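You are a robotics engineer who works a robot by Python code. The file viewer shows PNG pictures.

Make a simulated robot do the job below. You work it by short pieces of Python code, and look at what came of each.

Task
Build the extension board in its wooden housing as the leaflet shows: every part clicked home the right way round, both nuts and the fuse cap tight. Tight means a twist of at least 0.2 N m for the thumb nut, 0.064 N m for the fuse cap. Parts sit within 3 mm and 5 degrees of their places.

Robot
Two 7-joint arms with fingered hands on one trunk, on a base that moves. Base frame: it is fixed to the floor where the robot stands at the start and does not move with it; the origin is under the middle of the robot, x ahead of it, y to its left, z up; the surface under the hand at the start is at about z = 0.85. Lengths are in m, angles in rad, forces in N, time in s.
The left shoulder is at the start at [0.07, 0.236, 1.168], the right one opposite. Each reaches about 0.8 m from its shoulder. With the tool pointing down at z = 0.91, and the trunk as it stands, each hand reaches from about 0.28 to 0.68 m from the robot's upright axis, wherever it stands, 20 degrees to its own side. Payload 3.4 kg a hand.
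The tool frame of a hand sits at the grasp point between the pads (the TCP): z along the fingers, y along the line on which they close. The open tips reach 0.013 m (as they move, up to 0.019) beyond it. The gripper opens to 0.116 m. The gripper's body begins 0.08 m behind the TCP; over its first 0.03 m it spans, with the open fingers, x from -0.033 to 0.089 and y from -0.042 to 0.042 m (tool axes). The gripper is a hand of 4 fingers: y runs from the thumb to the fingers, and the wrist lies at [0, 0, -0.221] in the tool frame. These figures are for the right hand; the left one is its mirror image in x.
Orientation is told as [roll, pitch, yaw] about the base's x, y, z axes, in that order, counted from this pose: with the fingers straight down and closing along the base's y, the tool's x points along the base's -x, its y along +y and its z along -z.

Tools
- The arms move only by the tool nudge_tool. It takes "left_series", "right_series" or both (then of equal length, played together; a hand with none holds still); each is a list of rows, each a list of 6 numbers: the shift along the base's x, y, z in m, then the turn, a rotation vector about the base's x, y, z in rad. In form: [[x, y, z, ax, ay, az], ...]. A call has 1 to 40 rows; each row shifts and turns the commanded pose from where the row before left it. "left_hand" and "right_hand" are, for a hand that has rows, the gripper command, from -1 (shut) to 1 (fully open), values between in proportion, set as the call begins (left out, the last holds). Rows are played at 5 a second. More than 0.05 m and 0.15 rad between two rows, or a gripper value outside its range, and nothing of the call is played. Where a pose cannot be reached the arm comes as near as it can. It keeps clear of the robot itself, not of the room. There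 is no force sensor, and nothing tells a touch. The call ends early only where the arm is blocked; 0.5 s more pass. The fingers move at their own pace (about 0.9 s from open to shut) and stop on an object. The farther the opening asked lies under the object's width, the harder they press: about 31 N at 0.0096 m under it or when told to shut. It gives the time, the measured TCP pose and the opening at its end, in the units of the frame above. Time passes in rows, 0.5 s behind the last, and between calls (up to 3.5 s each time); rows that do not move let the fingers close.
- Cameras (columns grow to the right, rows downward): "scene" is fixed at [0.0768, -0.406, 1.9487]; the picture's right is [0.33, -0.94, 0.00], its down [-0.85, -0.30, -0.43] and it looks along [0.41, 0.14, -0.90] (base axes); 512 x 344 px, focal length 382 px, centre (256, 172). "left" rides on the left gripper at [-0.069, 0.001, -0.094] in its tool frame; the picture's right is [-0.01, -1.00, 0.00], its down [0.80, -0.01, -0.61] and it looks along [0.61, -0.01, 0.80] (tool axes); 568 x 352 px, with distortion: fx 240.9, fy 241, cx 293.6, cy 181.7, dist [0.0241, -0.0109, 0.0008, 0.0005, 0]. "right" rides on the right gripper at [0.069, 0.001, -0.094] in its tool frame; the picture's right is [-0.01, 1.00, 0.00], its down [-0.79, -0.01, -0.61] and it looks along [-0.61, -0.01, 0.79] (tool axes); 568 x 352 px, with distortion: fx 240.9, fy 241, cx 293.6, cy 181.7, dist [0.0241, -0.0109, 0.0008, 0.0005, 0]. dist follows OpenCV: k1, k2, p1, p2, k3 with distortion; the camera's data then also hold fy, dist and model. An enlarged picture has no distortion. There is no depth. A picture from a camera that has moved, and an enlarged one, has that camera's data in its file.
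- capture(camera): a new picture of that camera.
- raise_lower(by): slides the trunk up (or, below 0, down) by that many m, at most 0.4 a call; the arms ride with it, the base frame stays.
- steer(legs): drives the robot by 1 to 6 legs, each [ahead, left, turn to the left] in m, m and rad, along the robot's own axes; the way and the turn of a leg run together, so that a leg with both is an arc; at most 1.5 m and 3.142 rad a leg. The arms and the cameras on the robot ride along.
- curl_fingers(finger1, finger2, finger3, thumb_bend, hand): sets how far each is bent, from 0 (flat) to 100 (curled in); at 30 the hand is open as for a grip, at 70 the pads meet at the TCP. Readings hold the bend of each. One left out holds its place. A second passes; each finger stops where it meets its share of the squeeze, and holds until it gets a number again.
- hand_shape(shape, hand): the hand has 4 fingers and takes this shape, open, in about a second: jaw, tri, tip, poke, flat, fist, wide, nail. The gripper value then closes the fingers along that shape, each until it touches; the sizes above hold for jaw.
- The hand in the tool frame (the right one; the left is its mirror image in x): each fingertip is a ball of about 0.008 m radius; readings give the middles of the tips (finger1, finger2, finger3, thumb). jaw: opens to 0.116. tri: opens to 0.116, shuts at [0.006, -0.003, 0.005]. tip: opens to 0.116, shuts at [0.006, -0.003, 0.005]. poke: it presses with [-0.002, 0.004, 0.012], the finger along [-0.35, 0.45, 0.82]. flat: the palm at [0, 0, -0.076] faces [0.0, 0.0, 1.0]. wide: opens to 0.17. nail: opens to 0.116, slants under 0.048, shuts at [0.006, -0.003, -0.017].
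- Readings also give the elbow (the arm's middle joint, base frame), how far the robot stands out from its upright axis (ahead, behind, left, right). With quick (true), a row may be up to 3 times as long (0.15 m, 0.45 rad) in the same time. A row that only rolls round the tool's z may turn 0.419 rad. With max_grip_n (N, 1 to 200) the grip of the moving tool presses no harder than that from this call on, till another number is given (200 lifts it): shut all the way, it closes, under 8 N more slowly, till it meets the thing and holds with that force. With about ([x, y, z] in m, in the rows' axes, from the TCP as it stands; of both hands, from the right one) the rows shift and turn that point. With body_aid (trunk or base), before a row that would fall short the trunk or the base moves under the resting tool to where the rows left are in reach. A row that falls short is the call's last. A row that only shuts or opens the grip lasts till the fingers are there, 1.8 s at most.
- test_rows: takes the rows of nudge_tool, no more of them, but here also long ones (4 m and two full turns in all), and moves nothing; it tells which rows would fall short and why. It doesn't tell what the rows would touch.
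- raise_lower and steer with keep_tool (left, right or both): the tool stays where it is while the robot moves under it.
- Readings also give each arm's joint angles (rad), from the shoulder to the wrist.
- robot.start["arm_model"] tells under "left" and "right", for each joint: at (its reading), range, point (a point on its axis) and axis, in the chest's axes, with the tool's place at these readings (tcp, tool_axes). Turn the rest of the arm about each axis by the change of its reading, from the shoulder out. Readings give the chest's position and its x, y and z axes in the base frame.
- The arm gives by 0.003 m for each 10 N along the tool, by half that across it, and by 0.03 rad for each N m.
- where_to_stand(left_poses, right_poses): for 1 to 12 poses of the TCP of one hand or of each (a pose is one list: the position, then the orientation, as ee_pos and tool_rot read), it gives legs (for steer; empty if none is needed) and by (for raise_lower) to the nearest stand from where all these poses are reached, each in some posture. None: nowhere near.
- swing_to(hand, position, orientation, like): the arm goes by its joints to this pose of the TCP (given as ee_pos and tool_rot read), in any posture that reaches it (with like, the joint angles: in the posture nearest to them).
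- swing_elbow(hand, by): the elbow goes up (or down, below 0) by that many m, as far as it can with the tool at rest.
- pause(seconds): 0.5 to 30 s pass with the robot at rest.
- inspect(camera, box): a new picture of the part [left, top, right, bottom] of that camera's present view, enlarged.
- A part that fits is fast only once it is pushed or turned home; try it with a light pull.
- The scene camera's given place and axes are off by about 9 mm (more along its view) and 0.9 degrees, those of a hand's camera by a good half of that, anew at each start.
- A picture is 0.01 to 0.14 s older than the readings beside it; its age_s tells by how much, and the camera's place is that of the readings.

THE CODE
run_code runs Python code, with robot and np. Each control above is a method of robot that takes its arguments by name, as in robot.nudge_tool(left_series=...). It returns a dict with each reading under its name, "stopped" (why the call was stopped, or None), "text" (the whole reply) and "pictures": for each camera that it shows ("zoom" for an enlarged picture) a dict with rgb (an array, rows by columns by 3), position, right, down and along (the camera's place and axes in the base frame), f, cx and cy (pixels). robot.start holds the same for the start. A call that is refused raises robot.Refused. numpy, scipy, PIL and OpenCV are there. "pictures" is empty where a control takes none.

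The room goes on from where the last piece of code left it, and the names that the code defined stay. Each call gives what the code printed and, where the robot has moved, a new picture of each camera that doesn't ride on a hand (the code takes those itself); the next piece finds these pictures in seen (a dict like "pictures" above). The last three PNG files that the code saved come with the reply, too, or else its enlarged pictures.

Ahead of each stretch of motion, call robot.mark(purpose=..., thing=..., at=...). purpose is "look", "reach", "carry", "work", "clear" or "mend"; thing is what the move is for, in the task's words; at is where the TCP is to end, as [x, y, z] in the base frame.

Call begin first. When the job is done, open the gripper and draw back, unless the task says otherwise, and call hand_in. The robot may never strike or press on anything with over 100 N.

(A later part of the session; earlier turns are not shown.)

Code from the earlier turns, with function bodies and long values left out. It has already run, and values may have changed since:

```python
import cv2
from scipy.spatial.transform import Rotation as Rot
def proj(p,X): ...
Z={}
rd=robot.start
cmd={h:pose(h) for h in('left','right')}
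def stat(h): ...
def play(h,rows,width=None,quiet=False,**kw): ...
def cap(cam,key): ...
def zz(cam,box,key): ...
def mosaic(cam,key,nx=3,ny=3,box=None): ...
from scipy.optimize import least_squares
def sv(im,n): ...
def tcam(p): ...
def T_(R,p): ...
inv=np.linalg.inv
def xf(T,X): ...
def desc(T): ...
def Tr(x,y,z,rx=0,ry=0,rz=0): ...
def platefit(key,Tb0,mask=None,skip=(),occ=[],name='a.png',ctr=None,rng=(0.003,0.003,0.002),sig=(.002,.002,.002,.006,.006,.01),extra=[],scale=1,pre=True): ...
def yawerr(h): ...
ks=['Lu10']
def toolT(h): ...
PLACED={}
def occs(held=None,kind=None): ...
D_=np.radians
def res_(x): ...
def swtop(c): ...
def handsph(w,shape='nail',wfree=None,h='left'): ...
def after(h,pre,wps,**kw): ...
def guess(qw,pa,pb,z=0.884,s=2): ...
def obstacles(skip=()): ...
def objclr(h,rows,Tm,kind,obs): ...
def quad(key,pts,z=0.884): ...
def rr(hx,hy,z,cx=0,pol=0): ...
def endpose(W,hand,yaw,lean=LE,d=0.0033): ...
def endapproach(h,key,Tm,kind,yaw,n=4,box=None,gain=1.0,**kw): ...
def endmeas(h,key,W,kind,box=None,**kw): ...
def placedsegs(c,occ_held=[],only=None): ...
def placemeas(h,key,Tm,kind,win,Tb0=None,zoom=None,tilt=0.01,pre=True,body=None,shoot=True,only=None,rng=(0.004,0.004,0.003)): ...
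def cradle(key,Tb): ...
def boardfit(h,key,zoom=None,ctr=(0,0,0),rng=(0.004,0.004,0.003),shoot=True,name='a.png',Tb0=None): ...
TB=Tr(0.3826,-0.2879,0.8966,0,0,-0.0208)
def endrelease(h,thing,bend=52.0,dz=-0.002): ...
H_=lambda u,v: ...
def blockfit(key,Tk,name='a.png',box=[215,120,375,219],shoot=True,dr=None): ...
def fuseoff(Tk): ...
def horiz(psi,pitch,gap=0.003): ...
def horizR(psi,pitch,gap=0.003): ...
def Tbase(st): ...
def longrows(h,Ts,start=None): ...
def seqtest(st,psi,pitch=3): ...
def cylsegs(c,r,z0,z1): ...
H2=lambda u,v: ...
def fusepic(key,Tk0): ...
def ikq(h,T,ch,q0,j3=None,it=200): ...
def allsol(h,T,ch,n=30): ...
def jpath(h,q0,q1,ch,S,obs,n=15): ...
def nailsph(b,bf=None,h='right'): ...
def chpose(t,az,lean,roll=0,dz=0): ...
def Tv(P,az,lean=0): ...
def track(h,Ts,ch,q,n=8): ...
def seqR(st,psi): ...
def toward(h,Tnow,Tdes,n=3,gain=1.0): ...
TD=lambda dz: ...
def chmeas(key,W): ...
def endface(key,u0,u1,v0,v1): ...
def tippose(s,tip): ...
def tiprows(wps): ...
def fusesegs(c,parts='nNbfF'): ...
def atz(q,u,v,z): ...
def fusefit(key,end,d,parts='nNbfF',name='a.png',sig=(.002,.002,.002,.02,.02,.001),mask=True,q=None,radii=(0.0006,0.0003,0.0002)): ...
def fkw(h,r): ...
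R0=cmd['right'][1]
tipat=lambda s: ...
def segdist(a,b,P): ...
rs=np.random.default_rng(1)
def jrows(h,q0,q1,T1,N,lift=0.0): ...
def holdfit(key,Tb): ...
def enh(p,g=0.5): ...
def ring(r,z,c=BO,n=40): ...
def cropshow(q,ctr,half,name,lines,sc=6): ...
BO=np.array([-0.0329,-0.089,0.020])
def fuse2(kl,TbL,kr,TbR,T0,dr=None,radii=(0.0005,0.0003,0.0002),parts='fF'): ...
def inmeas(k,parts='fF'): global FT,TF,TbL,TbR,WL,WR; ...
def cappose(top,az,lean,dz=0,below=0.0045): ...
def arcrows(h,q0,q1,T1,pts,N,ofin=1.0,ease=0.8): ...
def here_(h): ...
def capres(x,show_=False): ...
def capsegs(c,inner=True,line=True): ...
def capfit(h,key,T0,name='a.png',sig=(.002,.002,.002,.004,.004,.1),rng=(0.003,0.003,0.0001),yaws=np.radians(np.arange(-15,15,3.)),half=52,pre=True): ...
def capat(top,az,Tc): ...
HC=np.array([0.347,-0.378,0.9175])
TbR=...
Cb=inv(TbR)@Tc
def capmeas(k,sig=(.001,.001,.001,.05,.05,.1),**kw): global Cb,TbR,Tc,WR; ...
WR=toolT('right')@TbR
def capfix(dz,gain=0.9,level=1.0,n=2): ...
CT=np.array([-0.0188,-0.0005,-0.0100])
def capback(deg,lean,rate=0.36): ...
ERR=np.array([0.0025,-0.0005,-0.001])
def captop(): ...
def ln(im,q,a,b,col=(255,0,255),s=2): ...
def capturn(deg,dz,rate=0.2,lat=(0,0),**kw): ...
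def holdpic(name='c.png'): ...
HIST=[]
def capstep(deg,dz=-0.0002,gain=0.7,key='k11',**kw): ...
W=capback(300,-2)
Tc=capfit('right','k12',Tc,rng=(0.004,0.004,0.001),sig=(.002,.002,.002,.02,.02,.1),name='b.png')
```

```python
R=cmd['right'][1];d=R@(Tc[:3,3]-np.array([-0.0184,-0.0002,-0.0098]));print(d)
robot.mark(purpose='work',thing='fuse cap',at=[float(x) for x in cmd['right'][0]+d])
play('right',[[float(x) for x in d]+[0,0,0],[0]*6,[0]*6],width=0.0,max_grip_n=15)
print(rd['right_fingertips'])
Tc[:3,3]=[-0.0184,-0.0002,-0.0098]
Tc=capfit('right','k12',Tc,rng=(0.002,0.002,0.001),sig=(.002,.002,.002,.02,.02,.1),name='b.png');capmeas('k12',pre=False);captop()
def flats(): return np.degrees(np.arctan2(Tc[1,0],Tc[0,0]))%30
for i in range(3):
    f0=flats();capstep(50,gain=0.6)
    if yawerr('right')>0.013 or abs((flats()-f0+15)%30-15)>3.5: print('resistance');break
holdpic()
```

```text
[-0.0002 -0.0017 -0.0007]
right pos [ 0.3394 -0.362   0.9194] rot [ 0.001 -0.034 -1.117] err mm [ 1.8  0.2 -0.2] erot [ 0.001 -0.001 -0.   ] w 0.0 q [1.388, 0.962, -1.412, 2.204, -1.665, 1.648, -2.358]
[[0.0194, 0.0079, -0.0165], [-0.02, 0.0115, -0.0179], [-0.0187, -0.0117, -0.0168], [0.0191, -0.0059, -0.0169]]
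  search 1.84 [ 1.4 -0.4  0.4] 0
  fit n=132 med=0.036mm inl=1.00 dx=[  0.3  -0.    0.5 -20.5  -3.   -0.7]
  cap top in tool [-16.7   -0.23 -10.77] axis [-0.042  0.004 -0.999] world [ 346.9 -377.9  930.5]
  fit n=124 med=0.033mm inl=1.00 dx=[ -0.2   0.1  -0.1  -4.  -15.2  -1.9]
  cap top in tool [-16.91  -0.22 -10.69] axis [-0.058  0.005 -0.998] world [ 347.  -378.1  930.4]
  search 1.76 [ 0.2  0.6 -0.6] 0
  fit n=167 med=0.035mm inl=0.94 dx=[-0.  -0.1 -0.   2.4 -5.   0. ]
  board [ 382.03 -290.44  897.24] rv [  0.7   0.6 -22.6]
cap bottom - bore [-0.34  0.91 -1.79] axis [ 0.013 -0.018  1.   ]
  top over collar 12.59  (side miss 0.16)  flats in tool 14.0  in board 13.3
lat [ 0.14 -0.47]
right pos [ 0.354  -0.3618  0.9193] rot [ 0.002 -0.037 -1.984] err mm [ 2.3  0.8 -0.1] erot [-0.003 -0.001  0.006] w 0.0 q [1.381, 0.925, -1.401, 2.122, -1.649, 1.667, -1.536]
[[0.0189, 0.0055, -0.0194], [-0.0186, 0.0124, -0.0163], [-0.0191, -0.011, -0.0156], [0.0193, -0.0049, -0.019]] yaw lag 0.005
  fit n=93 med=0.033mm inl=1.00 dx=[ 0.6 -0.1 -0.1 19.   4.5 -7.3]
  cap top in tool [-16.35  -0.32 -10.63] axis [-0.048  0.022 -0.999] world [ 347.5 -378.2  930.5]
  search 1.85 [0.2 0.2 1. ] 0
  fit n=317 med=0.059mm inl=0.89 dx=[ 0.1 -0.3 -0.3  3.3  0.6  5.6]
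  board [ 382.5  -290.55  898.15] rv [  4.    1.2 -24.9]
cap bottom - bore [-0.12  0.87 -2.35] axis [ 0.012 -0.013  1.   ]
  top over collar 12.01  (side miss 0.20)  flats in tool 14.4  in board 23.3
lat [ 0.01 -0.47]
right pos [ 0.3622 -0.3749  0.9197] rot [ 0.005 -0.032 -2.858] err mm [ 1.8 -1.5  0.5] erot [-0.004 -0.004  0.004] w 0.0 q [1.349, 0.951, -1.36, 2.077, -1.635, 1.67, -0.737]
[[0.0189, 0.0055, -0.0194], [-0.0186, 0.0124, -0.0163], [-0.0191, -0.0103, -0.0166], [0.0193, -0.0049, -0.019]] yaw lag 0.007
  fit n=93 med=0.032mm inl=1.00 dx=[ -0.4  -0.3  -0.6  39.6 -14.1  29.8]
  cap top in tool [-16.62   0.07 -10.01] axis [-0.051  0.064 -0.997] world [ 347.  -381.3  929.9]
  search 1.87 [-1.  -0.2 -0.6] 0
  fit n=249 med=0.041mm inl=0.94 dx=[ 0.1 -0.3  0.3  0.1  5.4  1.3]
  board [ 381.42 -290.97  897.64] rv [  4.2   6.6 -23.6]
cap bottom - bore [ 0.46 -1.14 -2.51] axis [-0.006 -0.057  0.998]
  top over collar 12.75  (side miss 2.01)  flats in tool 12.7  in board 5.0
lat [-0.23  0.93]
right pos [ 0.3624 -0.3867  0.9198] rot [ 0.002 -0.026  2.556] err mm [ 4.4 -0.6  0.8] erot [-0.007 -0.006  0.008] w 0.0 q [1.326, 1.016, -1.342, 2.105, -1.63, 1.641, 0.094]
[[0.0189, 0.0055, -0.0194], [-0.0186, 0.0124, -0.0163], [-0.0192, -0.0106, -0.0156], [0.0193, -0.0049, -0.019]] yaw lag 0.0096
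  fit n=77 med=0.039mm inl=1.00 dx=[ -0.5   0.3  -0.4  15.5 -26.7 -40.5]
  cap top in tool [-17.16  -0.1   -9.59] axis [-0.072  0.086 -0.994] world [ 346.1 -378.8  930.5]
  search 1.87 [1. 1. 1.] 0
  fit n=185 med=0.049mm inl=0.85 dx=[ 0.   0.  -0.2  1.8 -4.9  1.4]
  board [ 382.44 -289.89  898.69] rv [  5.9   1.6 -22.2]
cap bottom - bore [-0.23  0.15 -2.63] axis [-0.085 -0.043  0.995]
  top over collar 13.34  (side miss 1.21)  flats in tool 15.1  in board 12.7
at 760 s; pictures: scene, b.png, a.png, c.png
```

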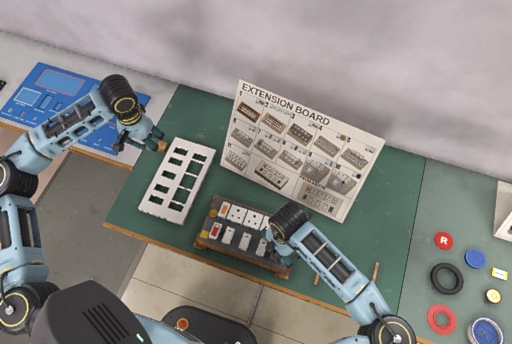

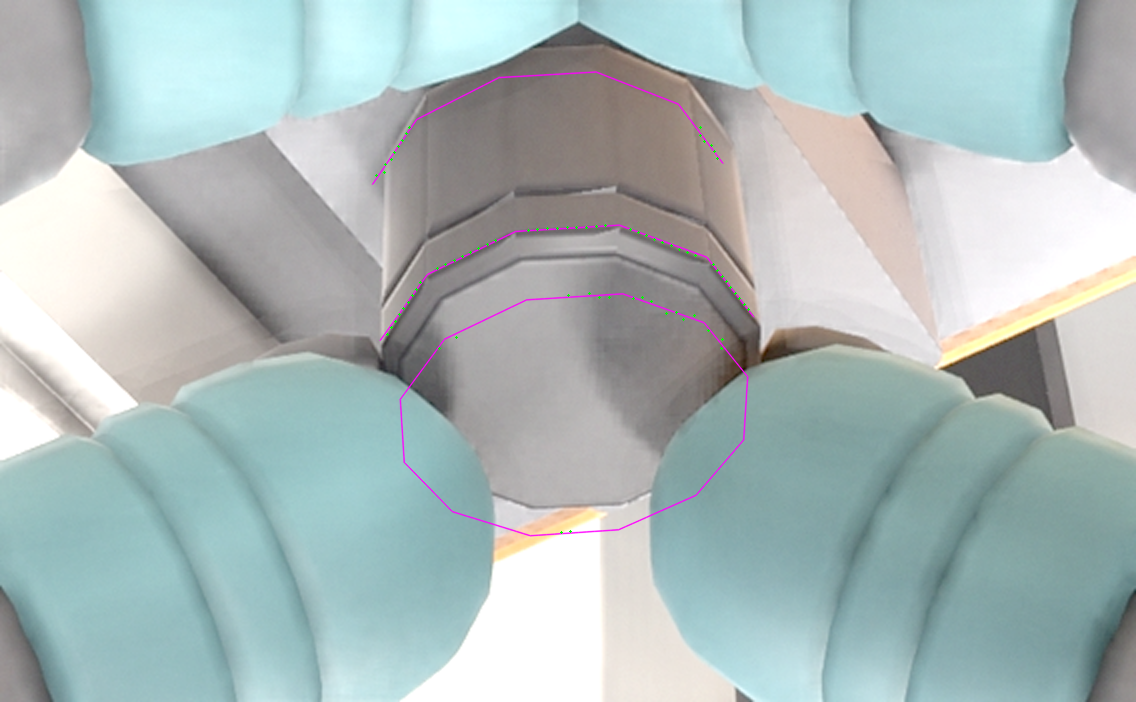

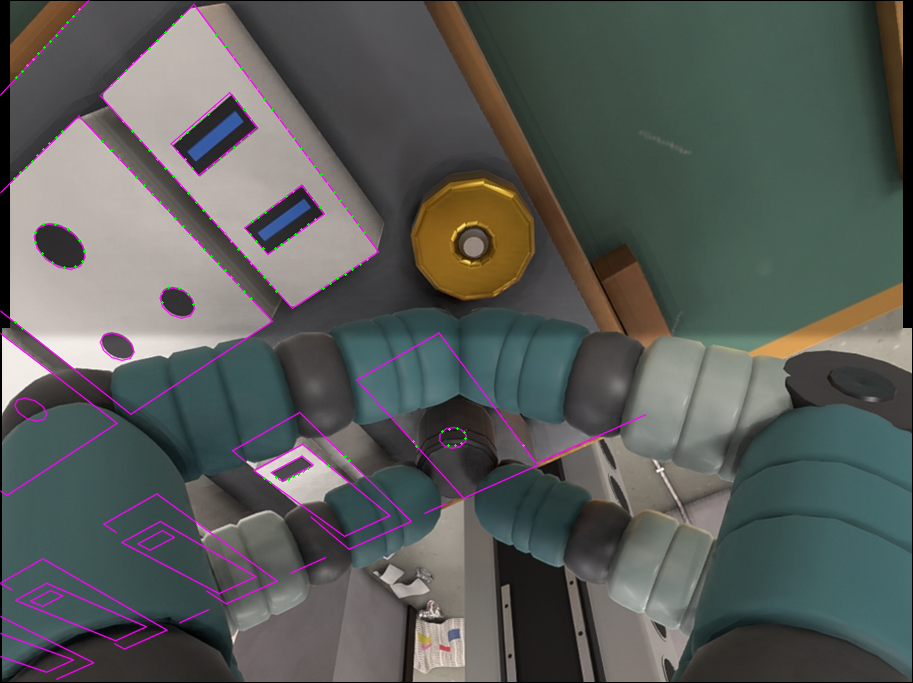

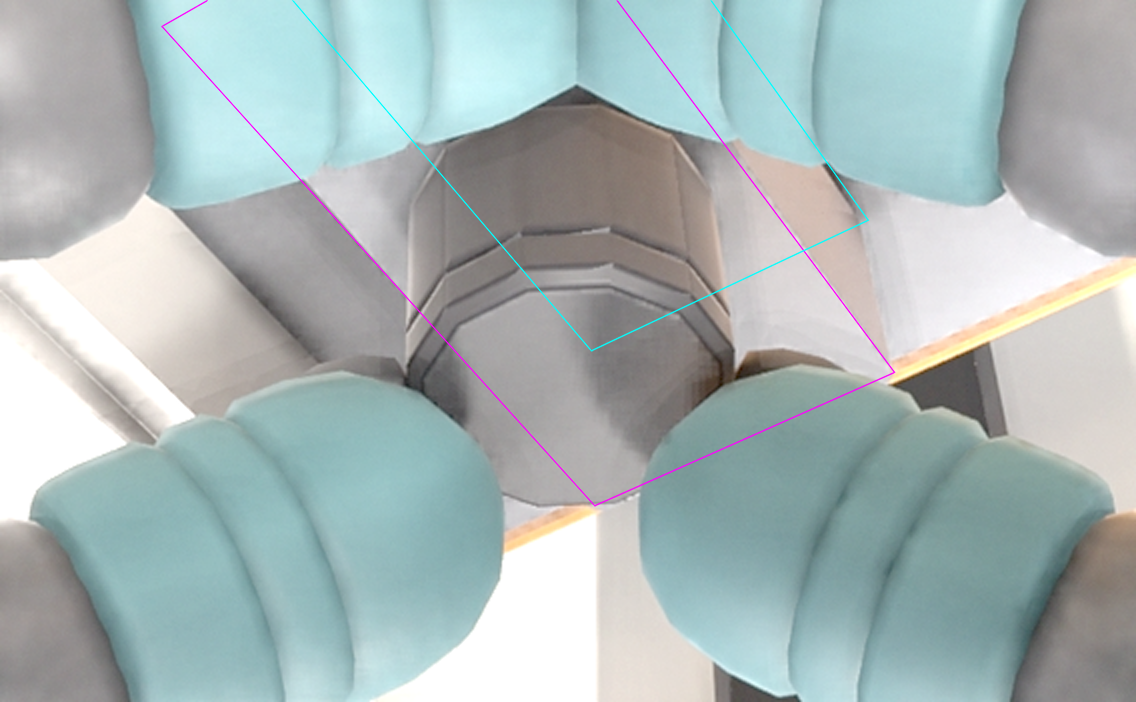

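```python
Tc=T_(Rot.from_rotvec([0,0,0]).as_matrix()@HIST[2][1][:3,:3],np.array([-0.0148,-0.0002,-0.0098]))
Tc=capfit('right','k12',Tc,rng=(0.002,0.0015,0.001),sig=(.002,.002,.002,.02,.02,.1),name='b.png');capmeas('k12',pre=False);captop()
print(rd['right_fingertips'])
```

```text
search 1.78 [ 0.2 -0.1  0.2] 0
  fit n=91 med=0.044mm inl=0.98 dx=[-0.6  0.  -0.3 -4.9 10.8  1.9]
  cap top in tool [-15.16  -0.01  -9.67] axis [-0.043  0.043 -0.998] world [ 347.7 -380.   930.6]
  fit n=98 med=0.024mm inl=1.00 dx=[-1.1  0.4 -1.1 -6.6 18.1 22.8]
  cap top in tool [-16.23  -0.12  -8.51] axis [-0.028  0.031 -0.999] world [ 346.9 -379.3  929.4]
  search 1.88 [ 0.2  0.6 -0.6] 0
  fit n=185 med=0.050mm inl=0.85 dx=[-0.2 -0.6  0.5  0.3 -0.5  7.7]
  board [ 382.47 -289.86  898.67] rv [  6.3   1.1 -22.5]
cap bottom - bore [-0.44 -0.69 -3.73] axis [-0.018 -0.02   1.   ]
  top over collar 11.35  (side miss 1.21)  flats in tool 12.5  in board 15.3
[[0.0189, 0.0055, -0.0194], [-0.0186, 0.0124, -0.0163], [-0.0192, -0.0106, -0.0156], [0.0193, -0.0049, -0.019]]
at 760 s; pictures: b.png, a.png
```

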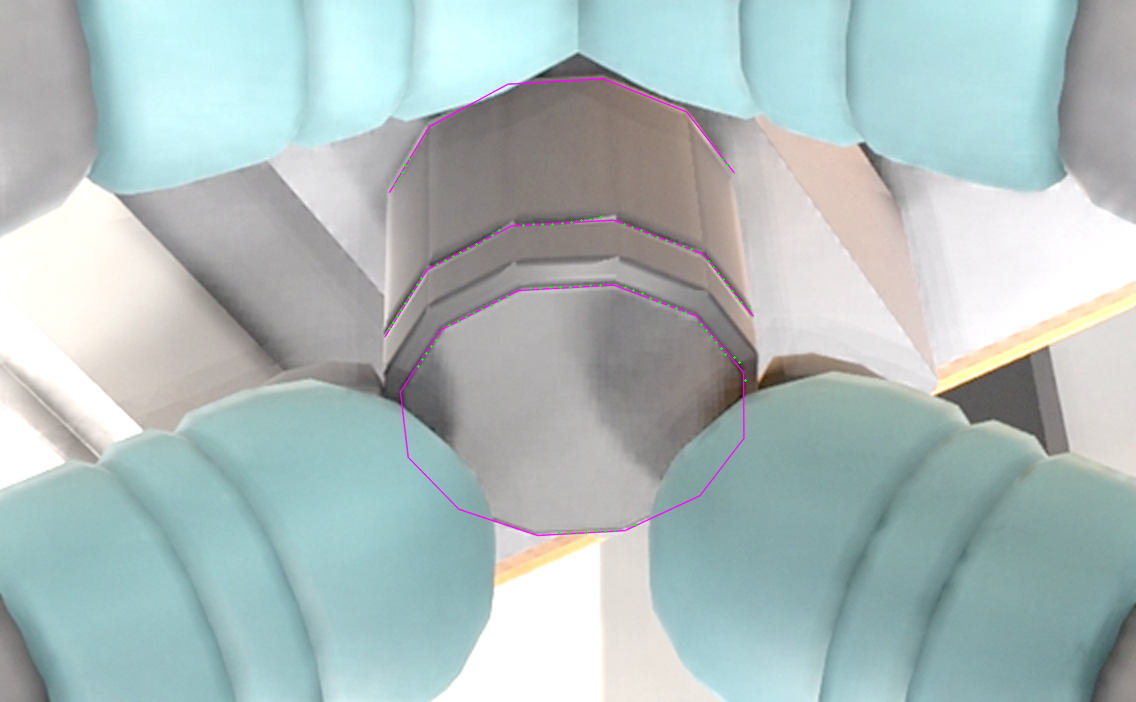

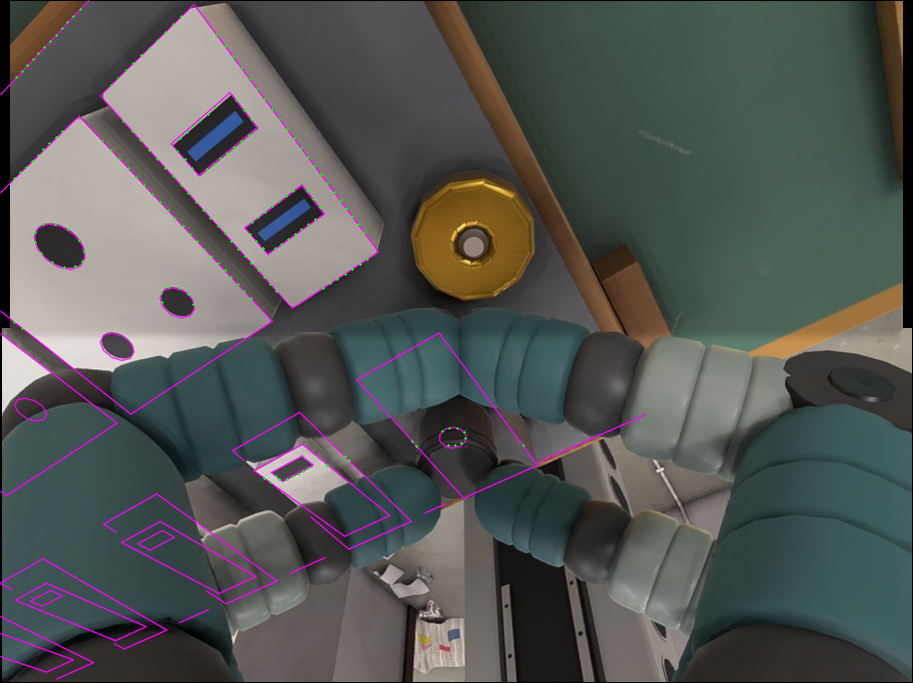

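```python
def capstep(deg,dz=-0.0002,gain=0.7,key='k11',ff=(0,0),**kw):
    global Tc
    e=TB[:3,:3]@(xf(Cb,[0,0,-0.008])-BO);lat=-gain*e[:2]+np.array(ff);print('lat',np.round(lat*1000,2))
    capturn(deg,dz,rate=0.14,lat=tuple(lat),**kw)
    Tc=capfit('right',key,Tc,rng=(0.003,0.001,0.0001),sig=(.002,.002,.001,.02,.02,.1),name='b.png')
    capmeas(key,pre=False);captop();HIST.append((rd['right_joint angles'][6],Tc.copy(),TbR.copy(),yawerr('right')))
for dz,ff in((-0.0012,(0,0)),(-0.0005,(-0.0008,-0.0013)),(-0.0003,(0,-0.0008))):
    f0=flats();capstep(50,dz=dz,gain=0.7,ff=ff)
    if yawerr('right')>0.013 or abs((flats()-f0+15)%30-15)>3.5 or Tc[2,3]>-0.008 or Tc[0,3]>-0.0148: print('check');break
holdpic()
```

```text
lat [0.41 0.57]
right pos [ 0.3502 -0.392   0.9185] rot [-0.004 -0.034  1.683] err mm [3.3 0.3 0.7] erot [-0.    -0.004  0.007] w 0.0 q [1.281, 1.079, -1.302, 2.175, -1.646, 1.614, 0.97]
[[0.0189, 0.0055, -0.0194], [-0.0189, 0.006, -0.0195], [-0.0189, -0.0049, -0.0213], [0.0193, -0.0049, -0.019]] yaw lag 0.0079
  search 0.82 [-2.   1.  -0.1] -9
  fit n=60 med=0.046mm inl=1.00 dx=[ 0.  -0.1 -0.1 -0.3  1.  23.7]
  cap top in tool [-18.38  -0.42  -8.28] axis [-0.027  0.031 -0.999] world [ 346.8 -374.8  927.2]
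  fit n=54 med=0.051mm inl=1.00 dx=[ 0.4 -0.1  0.5  0.9 -0.3 10. ]
  cap top in tool [-18.01  -0.4   -8.81] axis [-0.027  0.032 -0.999] world [ 346.8 -375.1  927.7]
  search 1.59 [-0.2 -2.2 -0.2] 0
  fit n=158 med=0.138mm inl=0.56 dx=[ 1.3  0.3  0.1 -3.8 16.4 13.1]
  board [ 381.8  -291.07  897.82] rv [ 2.6 17.5 -1.4]
cap bottom - bore [-1.71  5.07 -5.48] axis [-0.051 -0.007  0.999]
  top over collar 14.71  (side miss 2.00)  flats in tool 19.6  in board 16.9
check
at 763 s; pictures: scene, b.png, a.png, c.png
```

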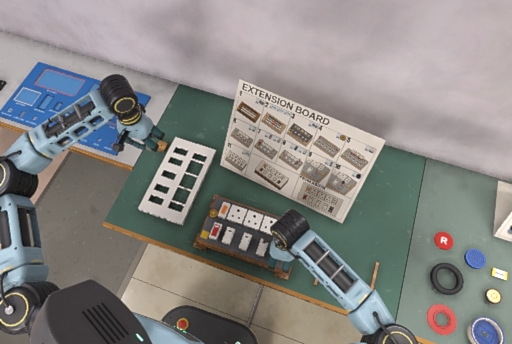

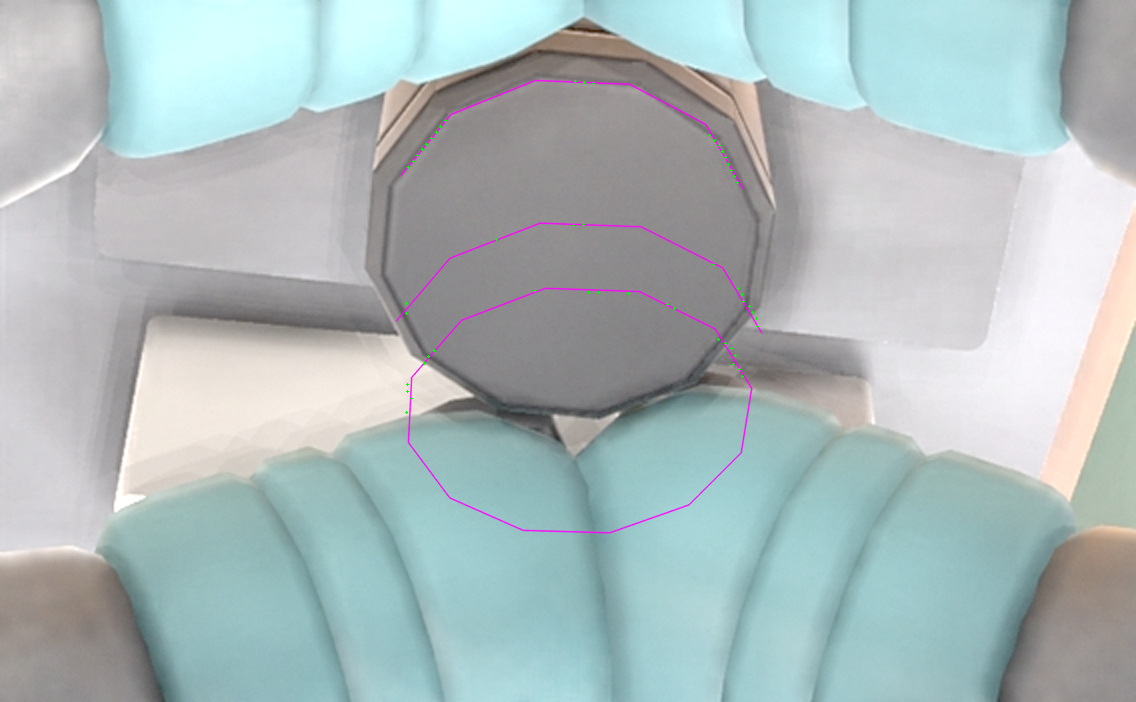

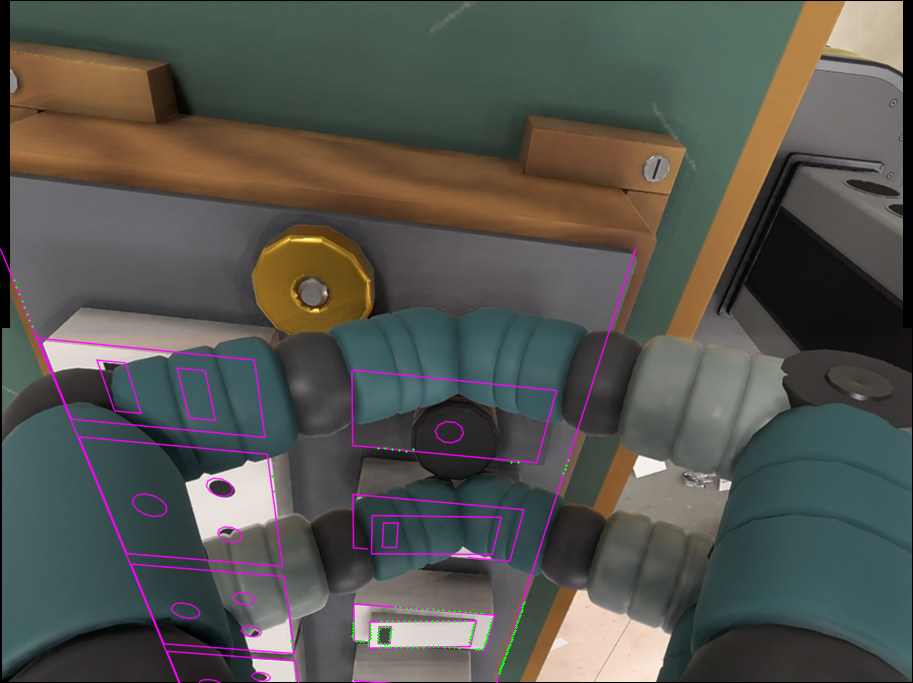

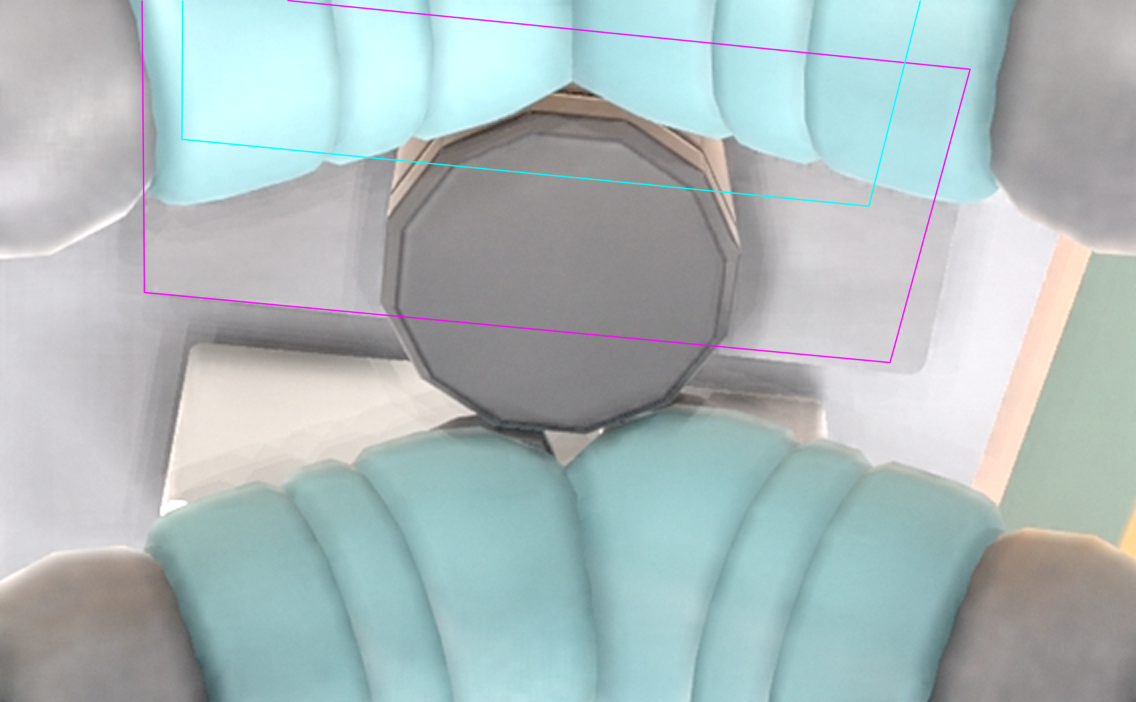

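```python
p=cap('right','tmp');sv(cv2.resize(p['rgb'],None,fx=2,fy=2,interpolation=cv2.INTER_CUBIC),'a.png')
zz('right',[295-34,182-24,295+34,182+22],'z3');sv(cv2.resize(enh(Z['z3'],0.6)['rgb'],None,fx=2,fy=2,interpolation=cv2.INTER_CUBIC),'b.png');print(Z['z3']['rgb'].shape)
s=cap('scene','sc');uv=proj(s,HC)[0]
zz('scene',[uv[0]-28,uv[1]-18,uv[0]+22,uv[1]+18],'z2');sv(cv2.resize(enh(Z['z2'],0.6)['rgb'],None,fx=2,fy=2,interpolation=cv2.INTER_CUBIC),'c.png')
```

```text
(351, 568, 3)
at 763 s; pictures: a.png, b.png, c.png
```

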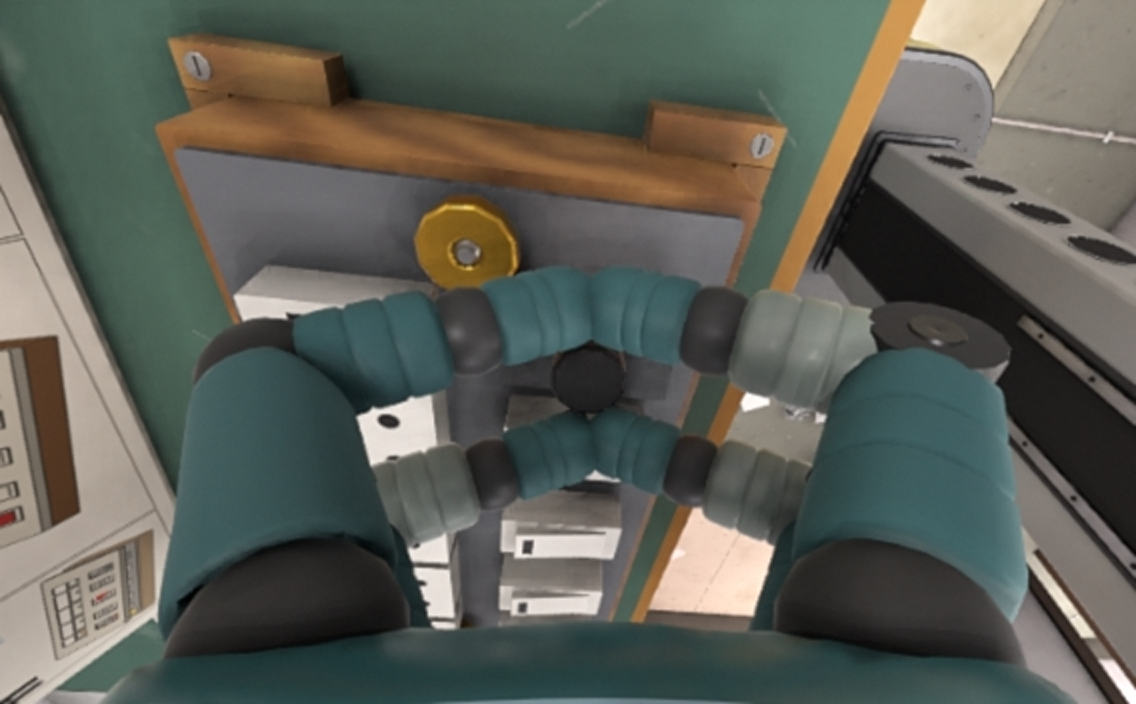

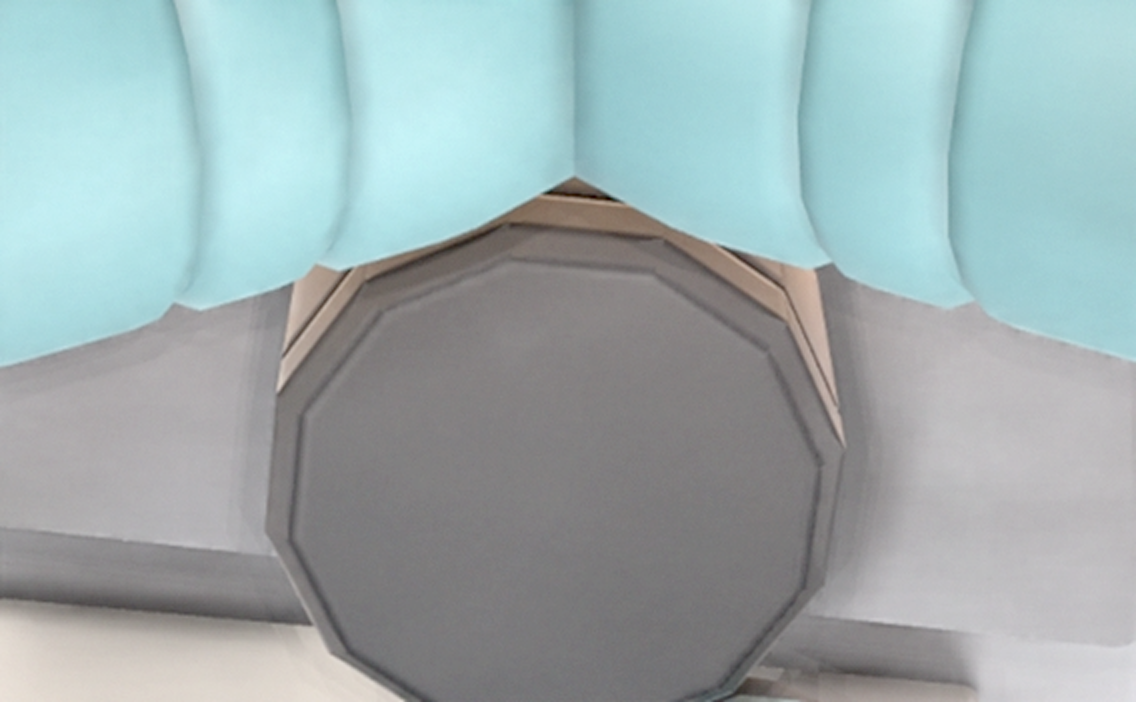

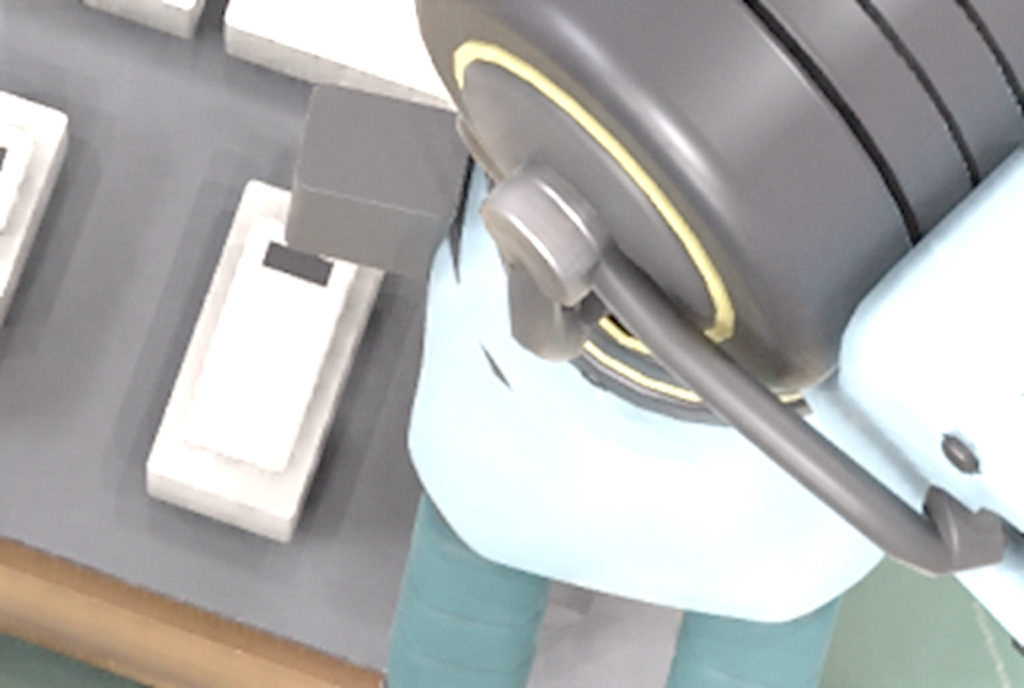

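```python
q=tcam(Z['z3'])
px=H2(np.array([(512,260),(655,273),(768,351),(820,464),(807,582),(352,645),(294,540),(300,415),(383,311)],float));ks=[0,1,2,3,4,8,9,10,11]
def rs(x):
    T=T_(Rot.from_rotvec(x[3:]).as_matrix()@R0,x[:3]);X=xf(T,np.array([(0.0082*np.cos(sg*k*np.pi/6),0.0082*np.sin(sg*k*np.pi/6),0) for k in ks]));return (proj(q,X)-px).ravel()
R0=np.diag([1,-1,-1.])
for sg in(1,-1):
  for t in(-0.3,0.3,0.8):
    s=least_squares(rs,np.r_[-0.009,0,-0.012,0,-t,0],x_scale=[1e-3]*3+[.1]*3);T=T_(Rot.from_rotvec(s.x[3:]).as_matrix()@R0,s.x[:3])
    print(sg,t,round(s.cost,2),np.round(T[:3,3]*1000,1),np.round(T[:3,2],3))
hold=PLACED.pop('s4')
WR0=T_(TB[:3,:3],np.array([0.382,-0.290,0.8975]))
mosaic('right','k13R',3,3,[30,0,540,330])
def boardfit2(h,key,Tb0,name='a.png',ctr=(-0.033,-0.07,0.015),rng=(0.003,0.003,0.003)):
    q=tcam(Z[key]);return platefit(key,Tb0,None,skip=tuple(PLACED)+('s4',),occ=occs(),name=name,ctr=ctr,rng=rng,extra=placedsegs(xf(inv(Tb0),q['position'])))
TbR=boardfit2('right','k13R',inv(toolT('right'))@WR0);WR=toolT('right')@TbR;print(desc(WR))
PLACED['s4']=hold
holdpic()
```

```text
Traceback (most recent call last):
  File "code417", line 2, in <module>
    px=H2(np.array([(512,260),(655,273),(768,351),(820,464),(807,582),(352,645),(294,540),(300,415),(383,311)],float));ks=[0,1,2,3,4,8,9,10,11]
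TypeError: <lambda>() missing 1 required positional argument: 'v'
at 763 s; pictures: none, as the robot has not moved
```

```python
q=tcam(Z['z3'])
px=(np.array([(512,260),(655,273),(768,351),(820,464),(807,582),(352,645),(294,540),(300,415),(383,311)],float)+.5)/2-.5;ks=[0,1,2,3,4,8,9,10,11]
def rs(x):
    T=T_(Rot.from_rotvec(x[3:]).as_matrix()@R0,x[:3]);X=xf(T,np.array([(0.0082*np.cos(sg*k*np.pi/6),0.0082*np.sin(sg*k*np.pi/6),0) for k in ks]));return (proj(q,X)-px).ravel()
R0=np.diag([1,-1,-1.]);SOL=[]
for sg in(1,-1):
  for t in(-0.3,0.3,0.8):
    s=least_squares(rs,np.r_[-0.009,0,-0.012,0,-t,0],x_scale=[1e-3]*3+[.1]*3);T=T_(Rot.from_rotvec(s.x[3:]).as_matrix()@R0,s.x[:3]);SOL.append(T)
    print(sg,t,round(s.cost,2),np.round(T[:3,3]*1000,1),np.round(T[:3,2],3))
hold=PLACED.pop('s4')
WR0=T_(TB[:3,:3],np.array([0.382,-0.290,0.8975]))
mosaic('right','k13R',3,3,[30,0,540,330])
def boardfit2(h,key,Tb0,name='a.png',ctr=(-0.033,-0.07,0.015),rng=(0.003,0.003,0.003)):
    q=tcam(Z[key]);return platefit(key,Tb0,None,skip=tuple(PLACED)+('s4',),occ=occs(),name=name,ctr=ctr,rng=rng,extra=placedsegs(xf(inv(Tb0),q['position'])))
try:
    TbR=boardfit2('right','k13R',inv(toolT('right'))@WR0);WR=toolT('right')@TbR;print(desc(WR))
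finally: PLACED['s4']=hold
holdpic()
```

```text
1 -0.3 62.56 [ -5.   -0.6 -12. ] [-0.904 -0.041  0.425]
1 0.3 5.37 [ -5.4  -0.7 -11.7] [-0.185  0.004  0.983]
1 0.8 5.37 [ -5.4  -0.7 -11.7] [-0.185  0.004  0.983]
-1 -0.3 5.37 [ -5.4  -0.7 -11.7] [ 0.185 -0.004 -0.983]
-1 0.3 5.37 [ -5.4  -0.7 -11.7] [ 0.185 -0.004 -0.983]
-1 0.8 62.56 [ -5.   -0.6 -12. ] [ 0.904  0.041 -0.425]
  search 1.8 [ 0.6 -1.   0.2] 0
  fit n=290 med=0.059mm inl=0.90 dx=[-0.4  0.7 -0.3  0.9 -8.2 -0.5]
[ 382.34 -290.27  897.71] rv [  0.8  -8.2 -21.3]
at 763 s; pictures: a.png, c.png
```

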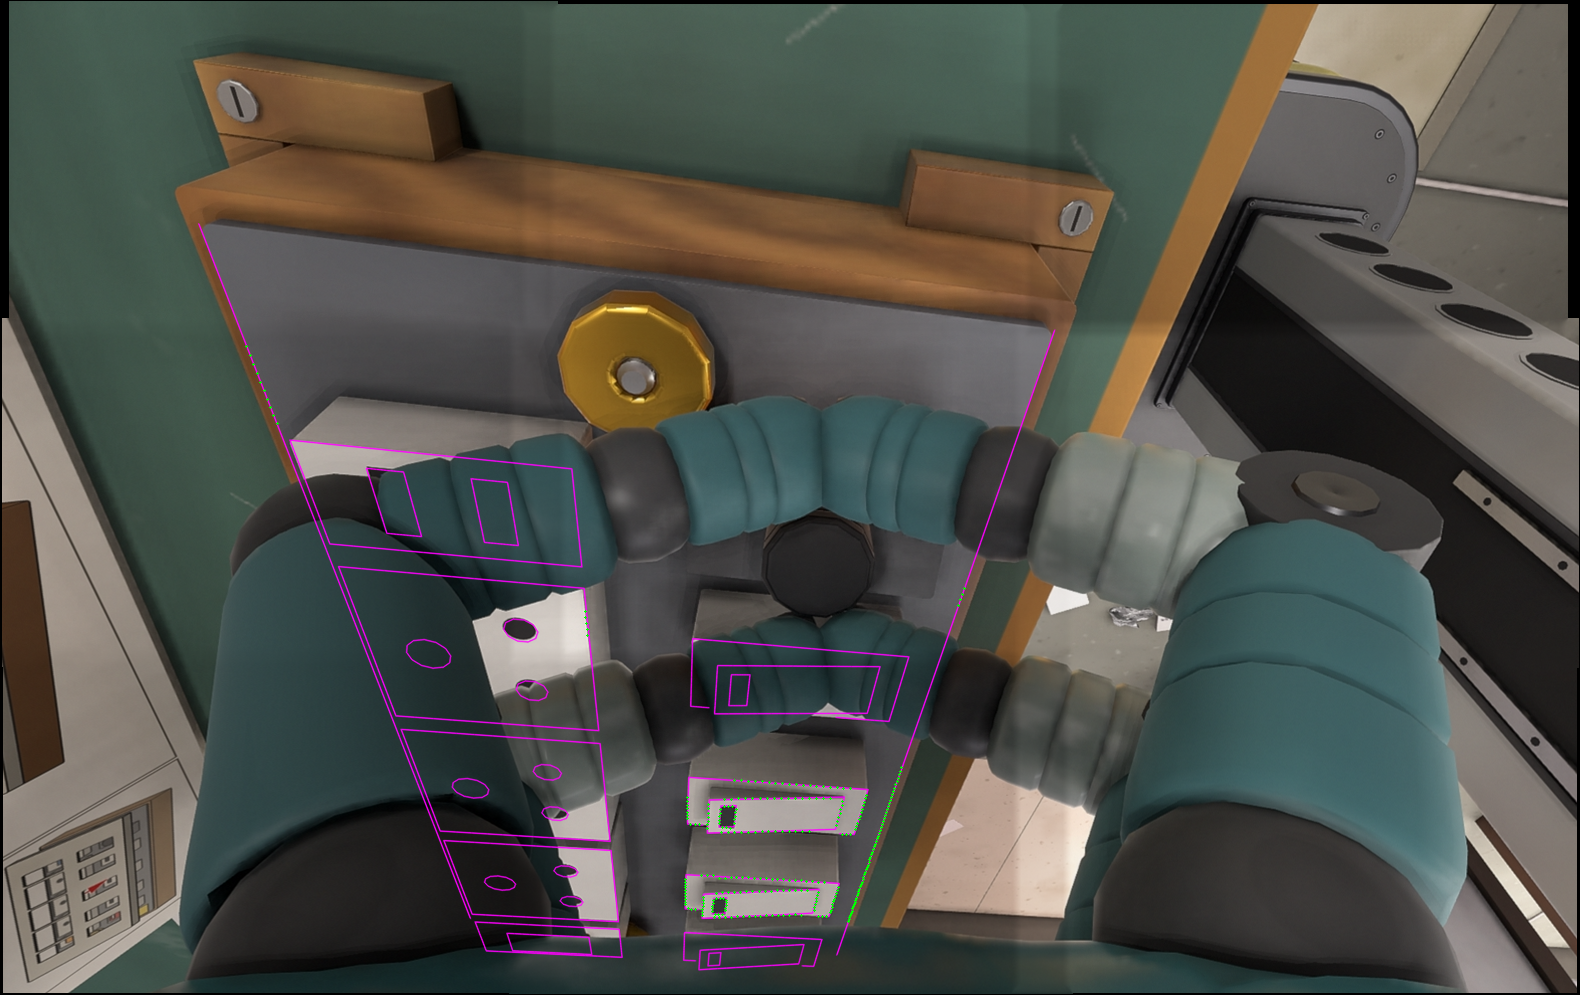

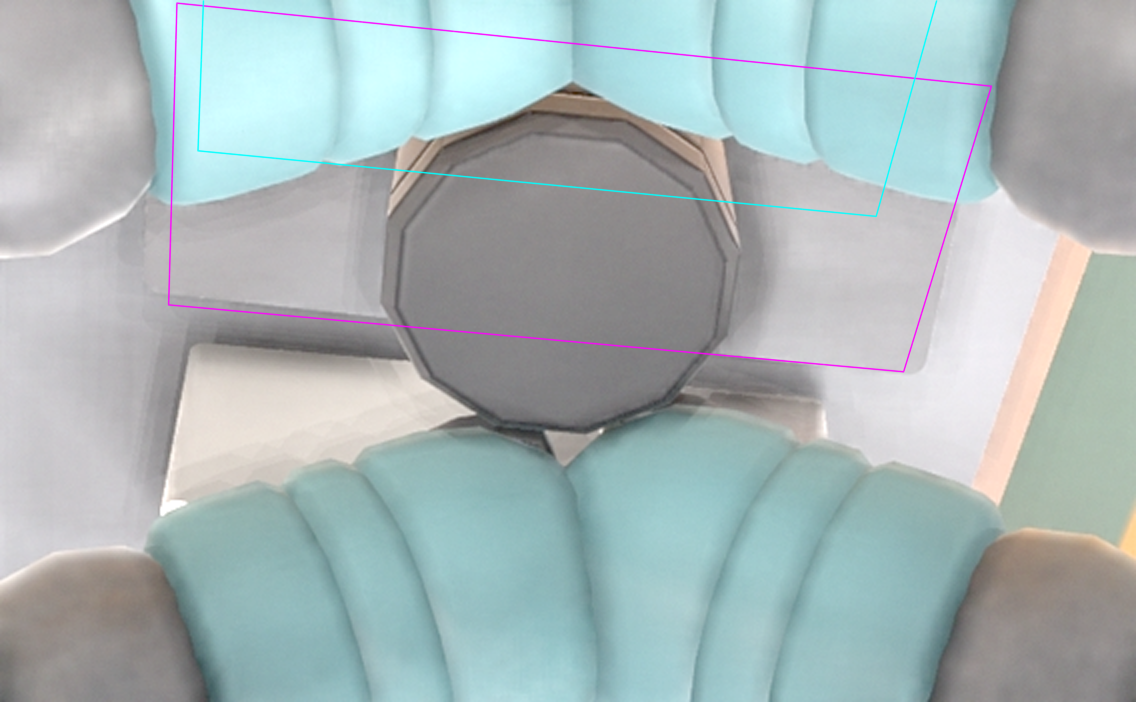

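```python
q1=tcam(Z['z1']);h2=lambda P:(np.array(P,float)+.5)/2-.5
Tcap=SOL[3];print('cap top in board',np.round(xf(inv(TbR),Tcap[:3,3])*1000,1),'axis',np.round(inv(TbR)[:3,:3]@Tcap[:3,2],3))
E=[(h2([(170,296),(380,318),(720,354),(900,372)]),((-1,1),(1,1))),(h2([(957,207),(927,360)]),((-1,-1),(-1,1))),(h2([(146,205),(148,285)]),((1,-1),(1,1)))]
def rs2(x):
    Th=TbR@Tr(-0.0329,-0.089,0.015)@T_(Rot.from_rotvec(x[3:6]).as_matrix(),x[:3]);out=[]
    for P,(a,b) in E:
        u=proj(q1,xf(Th,np.array([(a[0]*0.0225,a[1]*0.011,0),(b[0]*0.0225,b[1]*0.011,0)])));t=(u[1]-u[0]);t/=np.linalg.norm(t);out+=list(((P-u[0])@[-t[1],t[0]])*0.6)
    X=xf(Th,np.array([(0.0082*np.cos(x[7]-k*np.pi/6),0.0082*np.sin(x[7]-k*np.pi/6),x[6]) for k in ks]))
    return np.r_[out,(proj(q,X)-px).ravel(),(x[6]-0.0165)/0.001]
best=None
for a0 in np.arange(0,6.28,0.5):
    s=least_squares(rs2,np.r_[0,-0.004,0.003,0.2,0,0,0.0165,a0],x_scale=[1e-3]*3+[.05]*3+[1e-3,.1])
    if best is None or s.cost<best.cost: best=s
print(best.cost,np.round(best.x[:3]*1000,1),np.round(best.x[3:6],3),best.x[6]*1000)
print(stat('right'),rd['right_fingertips'])
```

```text
cap top in board [-31.5 -98.1  32.8] axis [ 0.039 -0.215  0.976]
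10.529036007400503 [ 0.9 -5.3  3.1] [0.238 0.033 0.009] 14.748319476408625
right pos [ 0.3502 -0.392   0.9185] rot [-0.004 -0.034  1.683] err mm [3.3 0.3 0.7] erot [-0.    -0.004  0.007] w 0.0 q [1.281, 1.079, -1.302, 2.175, -1.646, 1.614, 0.97]
None [[0.0189, 0.0055, -0.0194], [-0.0189, 0.006, -0.0195], [-0.0189, -0.0049, -0.0213], [0.0193, -0.0049, -0.019]]
at 763 s; pictures: none, as the robot has not moved
```

```python
robot.mark(purpose='mend',thing='fuse holder',at=[float(x) for x in cmd['right'][0]])
play('right',[[0]*6,[0]*6],width=0.026);print(rd['right_fingertips'])
p=cap('right','tmp');sv(cv2.resize(p['rgb'],None,fx=2,fy=2,interpolation=cv2.INTER_CUBIC),'b.png')
def board_only(key='k13R'):
    global TbR,WR
    hold=PLACED.pop('s4')
    try:
        mosaic('right',key,2,2,[120,0,470,300]);TbR=boardfit2('right',key,inv(toolT('right'))@WR0);WR=toolT('right')@TbR;print('  board',desc(WR))
    finally: PLACED['s4']=hold
board_only();holdpic()
```

```text
right pos [ 0.3494 -0.3933  0.9167] rot [-0.002 -0.034  1.683] err mm [ 2.5 -1.  -1.1] erot [-0.001 -0.002  0.007] w 0.0256 q [1.279, 1.08, -1.306, 2.173, -1.648, 1.614, 0.969]
[[0.0192, 0.0211, -0.0173], [-0.0192, 0.0207, -0.0171], [-0.0195, -0.0215, -0.0166], [0.0191, -0.0213, -0.0171]]
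  search 1.8 [ 0.2 -0.6  0.6] 0
  fit n=295 med=0.069mm inl=0.83 dx=[-0.1  0.3 -0.3  0.9 -5.6  1. ]
  board [ 382.14 -290.23  898.04] rv [  0.9  -5.6 -19.8]
at 764 s; pictures: scene, b.png, a.png, c.png
```

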